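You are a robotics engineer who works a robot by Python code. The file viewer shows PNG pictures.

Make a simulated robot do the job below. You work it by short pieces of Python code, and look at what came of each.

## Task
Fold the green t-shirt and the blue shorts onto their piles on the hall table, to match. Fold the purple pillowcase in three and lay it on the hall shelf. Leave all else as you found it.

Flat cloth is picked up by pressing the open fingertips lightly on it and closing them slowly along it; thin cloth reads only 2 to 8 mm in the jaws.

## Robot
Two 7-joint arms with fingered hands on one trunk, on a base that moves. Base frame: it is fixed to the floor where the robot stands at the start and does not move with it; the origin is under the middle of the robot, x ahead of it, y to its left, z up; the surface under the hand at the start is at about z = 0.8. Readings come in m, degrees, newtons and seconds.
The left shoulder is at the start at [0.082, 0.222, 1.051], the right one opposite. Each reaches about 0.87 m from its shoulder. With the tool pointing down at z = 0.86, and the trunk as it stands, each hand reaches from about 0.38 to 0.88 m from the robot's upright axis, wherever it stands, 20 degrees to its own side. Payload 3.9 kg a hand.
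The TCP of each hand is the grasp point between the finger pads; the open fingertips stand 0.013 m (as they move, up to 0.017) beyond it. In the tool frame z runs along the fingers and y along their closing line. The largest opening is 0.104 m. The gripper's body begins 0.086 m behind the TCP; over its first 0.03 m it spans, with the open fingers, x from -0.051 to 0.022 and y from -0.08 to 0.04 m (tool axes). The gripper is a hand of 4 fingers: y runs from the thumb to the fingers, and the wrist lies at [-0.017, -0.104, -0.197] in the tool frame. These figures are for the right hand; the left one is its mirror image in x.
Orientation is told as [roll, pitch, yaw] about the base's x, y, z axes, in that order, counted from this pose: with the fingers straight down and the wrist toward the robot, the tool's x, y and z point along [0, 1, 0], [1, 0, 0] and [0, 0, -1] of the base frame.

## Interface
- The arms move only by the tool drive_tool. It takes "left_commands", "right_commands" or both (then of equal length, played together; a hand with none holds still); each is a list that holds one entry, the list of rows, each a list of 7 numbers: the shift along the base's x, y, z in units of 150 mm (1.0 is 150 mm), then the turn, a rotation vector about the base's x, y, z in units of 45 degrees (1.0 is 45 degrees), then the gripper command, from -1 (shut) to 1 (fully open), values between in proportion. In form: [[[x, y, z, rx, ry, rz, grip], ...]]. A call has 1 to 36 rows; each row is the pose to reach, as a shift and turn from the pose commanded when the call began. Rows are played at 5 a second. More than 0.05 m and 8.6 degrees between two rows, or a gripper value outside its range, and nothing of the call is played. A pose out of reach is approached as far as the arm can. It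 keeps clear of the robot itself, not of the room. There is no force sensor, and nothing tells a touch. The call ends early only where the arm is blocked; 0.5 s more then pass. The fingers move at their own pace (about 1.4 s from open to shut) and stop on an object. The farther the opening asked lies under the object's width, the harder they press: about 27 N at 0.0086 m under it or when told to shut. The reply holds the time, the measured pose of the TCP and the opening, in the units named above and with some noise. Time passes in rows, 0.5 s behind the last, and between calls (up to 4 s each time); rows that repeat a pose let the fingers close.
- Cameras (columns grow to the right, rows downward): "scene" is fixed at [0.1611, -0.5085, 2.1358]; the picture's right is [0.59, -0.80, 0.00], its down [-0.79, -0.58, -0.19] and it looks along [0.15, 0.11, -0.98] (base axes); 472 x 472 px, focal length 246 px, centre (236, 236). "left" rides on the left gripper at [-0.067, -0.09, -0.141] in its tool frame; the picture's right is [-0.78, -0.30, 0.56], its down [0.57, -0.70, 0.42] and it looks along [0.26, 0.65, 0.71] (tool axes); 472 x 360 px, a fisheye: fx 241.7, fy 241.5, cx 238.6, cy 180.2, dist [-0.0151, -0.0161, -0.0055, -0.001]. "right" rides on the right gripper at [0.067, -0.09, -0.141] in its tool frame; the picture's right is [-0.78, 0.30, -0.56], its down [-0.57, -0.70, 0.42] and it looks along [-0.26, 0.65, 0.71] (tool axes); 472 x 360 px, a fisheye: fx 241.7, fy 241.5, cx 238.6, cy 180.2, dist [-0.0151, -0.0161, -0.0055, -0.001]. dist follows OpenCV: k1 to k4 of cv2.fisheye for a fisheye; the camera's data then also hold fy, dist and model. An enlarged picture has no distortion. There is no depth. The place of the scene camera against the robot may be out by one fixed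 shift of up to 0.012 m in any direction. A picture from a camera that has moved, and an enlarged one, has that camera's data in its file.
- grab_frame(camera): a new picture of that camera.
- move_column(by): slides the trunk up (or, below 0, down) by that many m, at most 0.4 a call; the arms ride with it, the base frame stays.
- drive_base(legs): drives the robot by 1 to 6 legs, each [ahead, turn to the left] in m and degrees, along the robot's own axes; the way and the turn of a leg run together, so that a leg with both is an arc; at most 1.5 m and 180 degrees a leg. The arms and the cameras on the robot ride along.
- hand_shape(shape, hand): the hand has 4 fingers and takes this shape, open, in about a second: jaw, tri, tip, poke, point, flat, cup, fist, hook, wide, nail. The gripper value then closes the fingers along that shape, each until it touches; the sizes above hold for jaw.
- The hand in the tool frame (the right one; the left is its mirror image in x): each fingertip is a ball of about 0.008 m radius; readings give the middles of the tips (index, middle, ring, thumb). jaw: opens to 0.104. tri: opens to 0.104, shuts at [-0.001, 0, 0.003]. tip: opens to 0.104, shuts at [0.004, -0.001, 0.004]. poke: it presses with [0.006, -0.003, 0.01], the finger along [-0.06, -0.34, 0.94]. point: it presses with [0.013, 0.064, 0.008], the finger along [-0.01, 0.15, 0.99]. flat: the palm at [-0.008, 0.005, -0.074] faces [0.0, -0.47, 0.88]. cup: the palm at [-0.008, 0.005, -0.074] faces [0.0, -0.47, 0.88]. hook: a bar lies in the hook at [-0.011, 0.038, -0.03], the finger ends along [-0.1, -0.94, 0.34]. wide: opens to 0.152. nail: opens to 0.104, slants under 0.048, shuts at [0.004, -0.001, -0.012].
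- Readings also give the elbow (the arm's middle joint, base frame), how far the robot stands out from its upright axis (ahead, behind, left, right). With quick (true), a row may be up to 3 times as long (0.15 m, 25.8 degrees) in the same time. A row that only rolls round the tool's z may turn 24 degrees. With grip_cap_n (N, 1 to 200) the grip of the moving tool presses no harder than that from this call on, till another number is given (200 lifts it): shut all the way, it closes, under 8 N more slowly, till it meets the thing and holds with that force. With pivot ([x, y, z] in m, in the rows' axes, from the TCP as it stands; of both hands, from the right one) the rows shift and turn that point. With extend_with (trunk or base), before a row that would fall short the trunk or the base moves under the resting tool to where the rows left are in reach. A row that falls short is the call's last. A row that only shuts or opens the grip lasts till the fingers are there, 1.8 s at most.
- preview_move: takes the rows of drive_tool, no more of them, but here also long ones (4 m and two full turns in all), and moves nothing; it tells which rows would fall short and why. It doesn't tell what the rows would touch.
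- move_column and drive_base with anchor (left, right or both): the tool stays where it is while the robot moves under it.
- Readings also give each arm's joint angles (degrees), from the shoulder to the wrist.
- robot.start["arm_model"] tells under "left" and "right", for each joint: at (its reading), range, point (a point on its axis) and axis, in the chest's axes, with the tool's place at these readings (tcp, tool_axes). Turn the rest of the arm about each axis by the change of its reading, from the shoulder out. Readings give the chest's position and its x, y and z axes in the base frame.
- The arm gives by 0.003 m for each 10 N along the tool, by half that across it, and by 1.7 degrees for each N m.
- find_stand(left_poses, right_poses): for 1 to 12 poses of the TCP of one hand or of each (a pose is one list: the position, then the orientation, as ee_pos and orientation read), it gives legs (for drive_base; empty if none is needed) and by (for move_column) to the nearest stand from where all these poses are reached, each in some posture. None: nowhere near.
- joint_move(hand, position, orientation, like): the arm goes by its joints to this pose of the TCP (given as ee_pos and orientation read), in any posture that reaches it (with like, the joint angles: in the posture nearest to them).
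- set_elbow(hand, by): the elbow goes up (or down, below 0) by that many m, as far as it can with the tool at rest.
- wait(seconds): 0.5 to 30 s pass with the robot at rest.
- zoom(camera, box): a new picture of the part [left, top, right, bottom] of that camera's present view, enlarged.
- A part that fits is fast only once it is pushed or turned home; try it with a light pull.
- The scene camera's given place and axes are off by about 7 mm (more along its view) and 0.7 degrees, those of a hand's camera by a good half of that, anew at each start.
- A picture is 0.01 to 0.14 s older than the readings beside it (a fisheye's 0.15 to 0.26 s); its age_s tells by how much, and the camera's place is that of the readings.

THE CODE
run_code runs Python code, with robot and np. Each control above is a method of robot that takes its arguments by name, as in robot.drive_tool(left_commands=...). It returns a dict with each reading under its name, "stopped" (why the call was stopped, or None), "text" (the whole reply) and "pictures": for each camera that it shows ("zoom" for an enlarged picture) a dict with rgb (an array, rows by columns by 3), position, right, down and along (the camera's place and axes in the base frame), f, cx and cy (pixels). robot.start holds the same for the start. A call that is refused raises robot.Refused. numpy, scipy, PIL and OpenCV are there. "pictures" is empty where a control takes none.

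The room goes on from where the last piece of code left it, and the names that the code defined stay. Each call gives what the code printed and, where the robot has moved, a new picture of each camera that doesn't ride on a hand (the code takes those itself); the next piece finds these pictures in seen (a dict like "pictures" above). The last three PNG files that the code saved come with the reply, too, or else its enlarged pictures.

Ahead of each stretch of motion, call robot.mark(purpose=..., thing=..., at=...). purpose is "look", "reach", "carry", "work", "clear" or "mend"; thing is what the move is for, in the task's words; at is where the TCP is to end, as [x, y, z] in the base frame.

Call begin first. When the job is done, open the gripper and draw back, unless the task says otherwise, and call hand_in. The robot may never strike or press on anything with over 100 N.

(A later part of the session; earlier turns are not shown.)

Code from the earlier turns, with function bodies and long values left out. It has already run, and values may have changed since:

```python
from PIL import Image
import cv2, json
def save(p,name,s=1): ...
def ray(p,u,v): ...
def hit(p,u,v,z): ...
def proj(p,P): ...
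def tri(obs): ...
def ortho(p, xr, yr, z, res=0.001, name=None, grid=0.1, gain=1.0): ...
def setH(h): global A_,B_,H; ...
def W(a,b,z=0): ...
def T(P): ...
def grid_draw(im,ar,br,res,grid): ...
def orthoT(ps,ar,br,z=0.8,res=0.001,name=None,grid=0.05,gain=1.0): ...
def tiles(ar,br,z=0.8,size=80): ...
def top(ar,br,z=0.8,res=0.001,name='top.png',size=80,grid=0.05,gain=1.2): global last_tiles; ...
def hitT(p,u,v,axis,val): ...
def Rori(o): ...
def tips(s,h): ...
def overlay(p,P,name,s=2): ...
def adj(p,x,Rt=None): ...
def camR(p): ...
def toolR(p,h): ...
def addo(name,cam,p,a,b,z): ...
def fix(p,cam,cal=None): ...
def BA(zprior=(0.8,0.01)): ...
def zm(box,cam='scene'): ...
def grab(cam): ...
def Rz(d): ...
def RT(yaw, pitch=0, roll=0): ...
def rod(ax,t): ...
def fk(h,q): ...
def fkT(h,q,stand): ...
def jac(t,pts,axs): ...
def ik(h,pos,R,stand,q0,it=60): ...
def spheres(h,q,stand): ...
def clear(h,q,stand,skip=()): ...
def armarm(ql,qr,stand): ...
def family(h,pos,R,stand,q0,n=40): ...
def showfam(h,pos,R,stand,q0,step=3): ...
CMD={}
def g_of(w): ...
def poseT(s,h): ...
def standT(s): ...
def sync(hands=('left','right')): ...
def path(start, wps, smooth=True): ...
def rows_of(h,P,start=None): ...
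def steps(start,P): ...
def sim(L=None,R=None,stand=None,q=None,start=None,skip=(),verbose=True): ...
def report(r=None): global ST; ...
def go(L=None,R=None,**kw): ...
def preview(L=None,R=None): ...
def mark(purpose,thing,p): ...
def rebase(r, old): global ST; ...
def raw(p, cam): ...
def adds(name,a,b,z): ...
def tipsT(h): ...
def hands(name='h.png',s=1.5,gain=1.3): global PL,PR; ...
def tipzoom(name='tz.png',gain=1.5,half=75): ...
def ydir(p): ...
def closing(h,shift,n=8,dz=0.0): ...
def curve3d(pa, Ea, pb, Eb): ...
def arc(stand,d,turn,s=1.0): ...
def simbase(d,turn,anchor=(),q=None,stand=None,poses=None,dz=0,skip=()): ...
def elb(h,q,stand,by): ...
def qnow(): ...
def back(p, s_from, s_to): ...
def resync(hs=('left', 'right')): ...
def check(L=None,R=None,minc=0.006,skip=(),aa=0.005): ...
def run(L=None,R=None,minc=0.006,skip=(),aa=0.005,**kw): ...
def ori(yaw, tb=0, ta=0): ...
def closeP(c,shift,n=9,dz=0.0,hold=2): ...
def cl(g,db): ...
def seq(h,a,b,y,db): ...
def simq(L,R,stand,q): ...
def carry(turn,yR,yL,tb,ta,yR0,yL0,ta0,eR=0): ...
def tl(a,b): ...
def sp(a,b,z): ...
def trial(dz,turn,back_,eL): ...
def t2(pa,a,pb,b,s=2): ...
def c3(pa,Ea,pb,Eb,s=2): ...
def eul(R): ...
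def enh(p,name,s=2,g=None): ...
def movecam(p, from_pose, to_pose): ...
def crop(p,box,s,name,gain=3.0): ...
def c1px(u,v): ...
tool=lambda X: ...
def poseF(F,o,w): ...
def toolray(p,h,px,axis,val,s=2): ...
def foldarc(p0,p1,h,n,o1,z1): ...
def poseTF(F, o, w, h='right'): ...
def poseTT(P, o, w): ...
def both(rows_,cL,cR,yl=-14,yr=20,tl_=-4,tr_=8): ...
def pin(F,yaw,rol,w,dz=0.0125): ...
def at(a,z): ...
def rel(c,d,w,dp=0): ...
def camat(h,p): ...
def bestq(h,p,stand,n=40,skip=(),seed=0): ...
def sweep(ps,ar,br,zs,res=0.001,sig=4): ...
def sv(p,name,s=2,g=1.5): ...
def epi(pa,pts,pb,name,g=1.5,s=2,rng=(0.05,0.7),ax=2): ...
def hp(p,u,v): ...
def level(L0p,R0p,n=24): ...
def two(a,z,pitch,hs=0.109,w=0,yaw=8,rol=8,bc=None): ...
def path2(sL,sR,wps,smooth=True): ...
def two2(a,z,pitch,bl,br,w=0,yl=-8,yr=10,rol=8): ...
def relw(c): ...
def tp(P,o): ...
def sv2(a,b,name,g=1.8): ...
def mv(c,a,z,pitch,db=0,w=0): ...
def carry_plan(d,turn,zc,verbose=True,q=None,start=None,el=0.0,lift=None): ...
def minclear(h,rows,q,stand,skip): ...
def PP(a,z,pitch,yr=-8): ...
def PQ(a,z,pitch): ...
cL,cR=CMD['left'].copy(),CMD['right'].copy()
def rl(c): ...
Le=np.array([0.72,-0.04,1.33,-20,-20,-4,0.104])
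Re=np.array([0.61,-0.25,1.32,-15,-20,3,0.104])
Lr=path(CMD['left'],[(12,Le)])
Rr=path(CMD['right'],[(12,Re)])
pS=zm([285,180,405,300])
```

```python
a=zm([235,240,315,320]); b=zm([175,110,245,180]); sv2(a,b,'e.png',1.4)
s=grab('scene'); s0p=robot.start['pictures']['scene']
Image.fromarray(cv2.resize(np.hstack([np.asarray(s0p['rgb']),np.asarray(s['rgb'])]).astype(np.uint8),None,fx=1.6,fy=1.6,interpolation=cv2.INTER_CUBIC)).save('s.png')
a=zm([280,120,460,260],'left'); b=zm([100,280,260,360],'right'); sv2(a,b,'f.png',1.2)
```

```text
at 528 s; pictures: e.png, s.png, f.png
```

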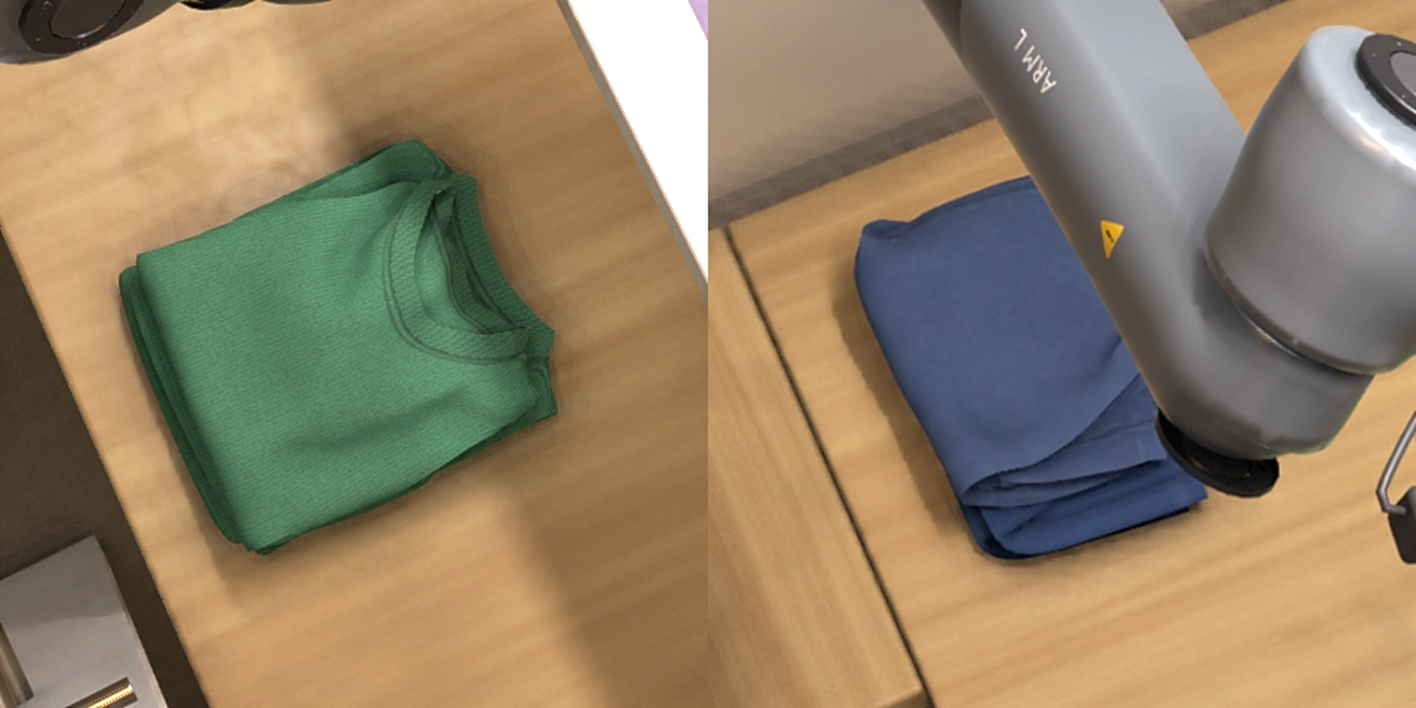

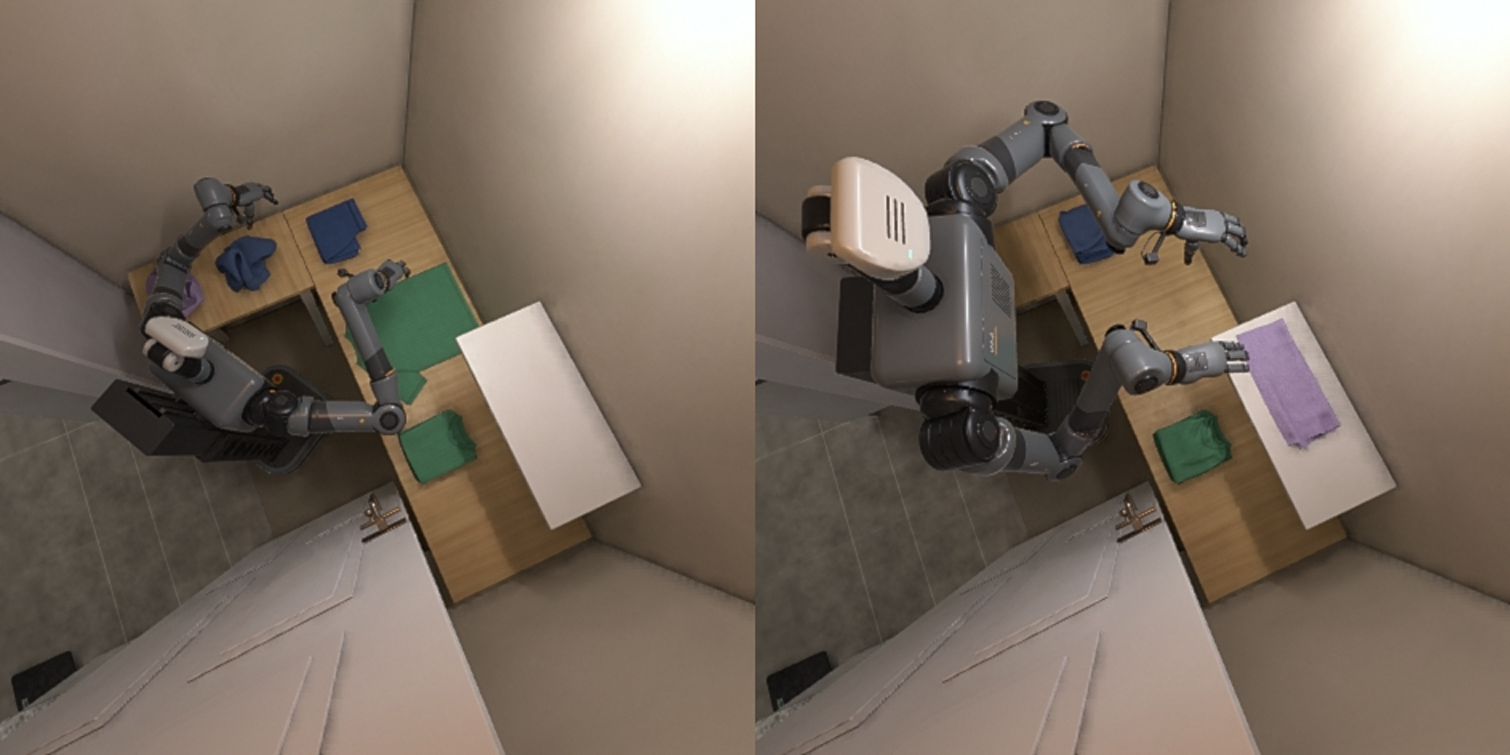

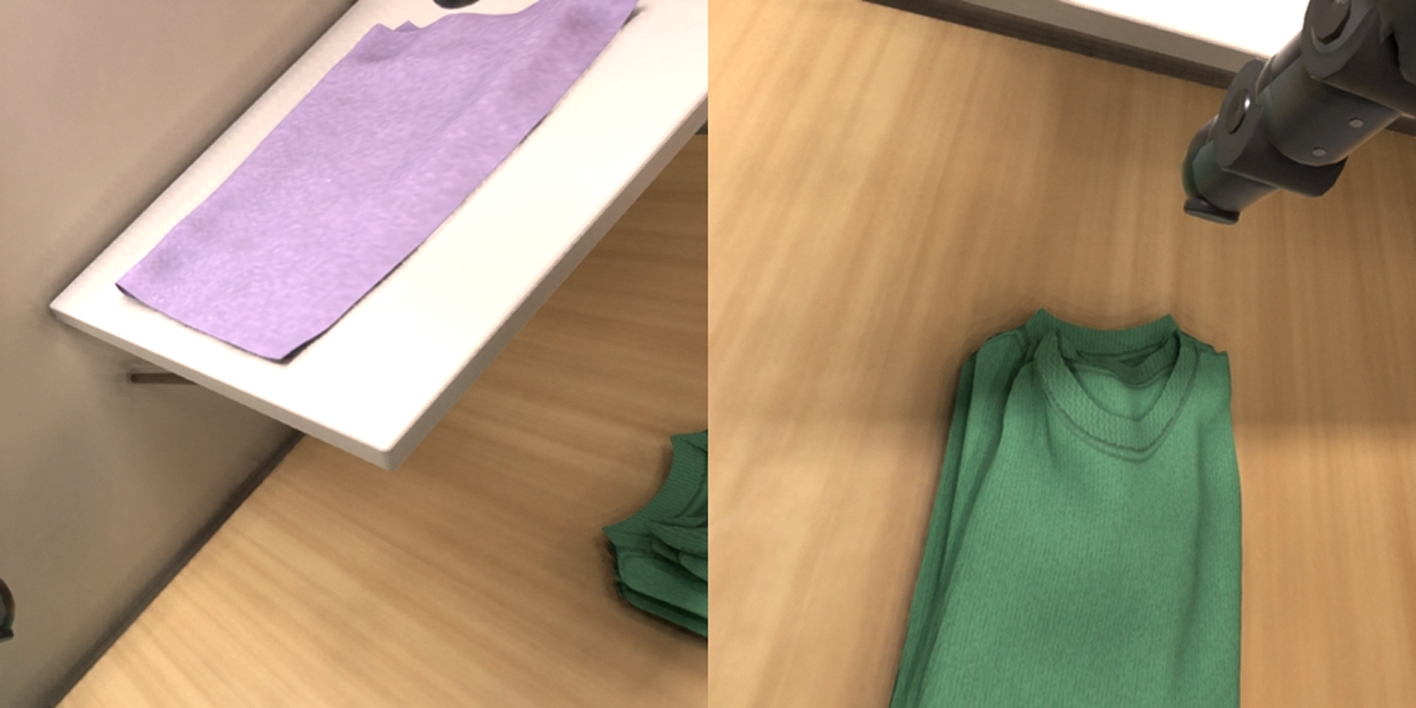

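Request:
hand_in()

```text
Handed in.
```

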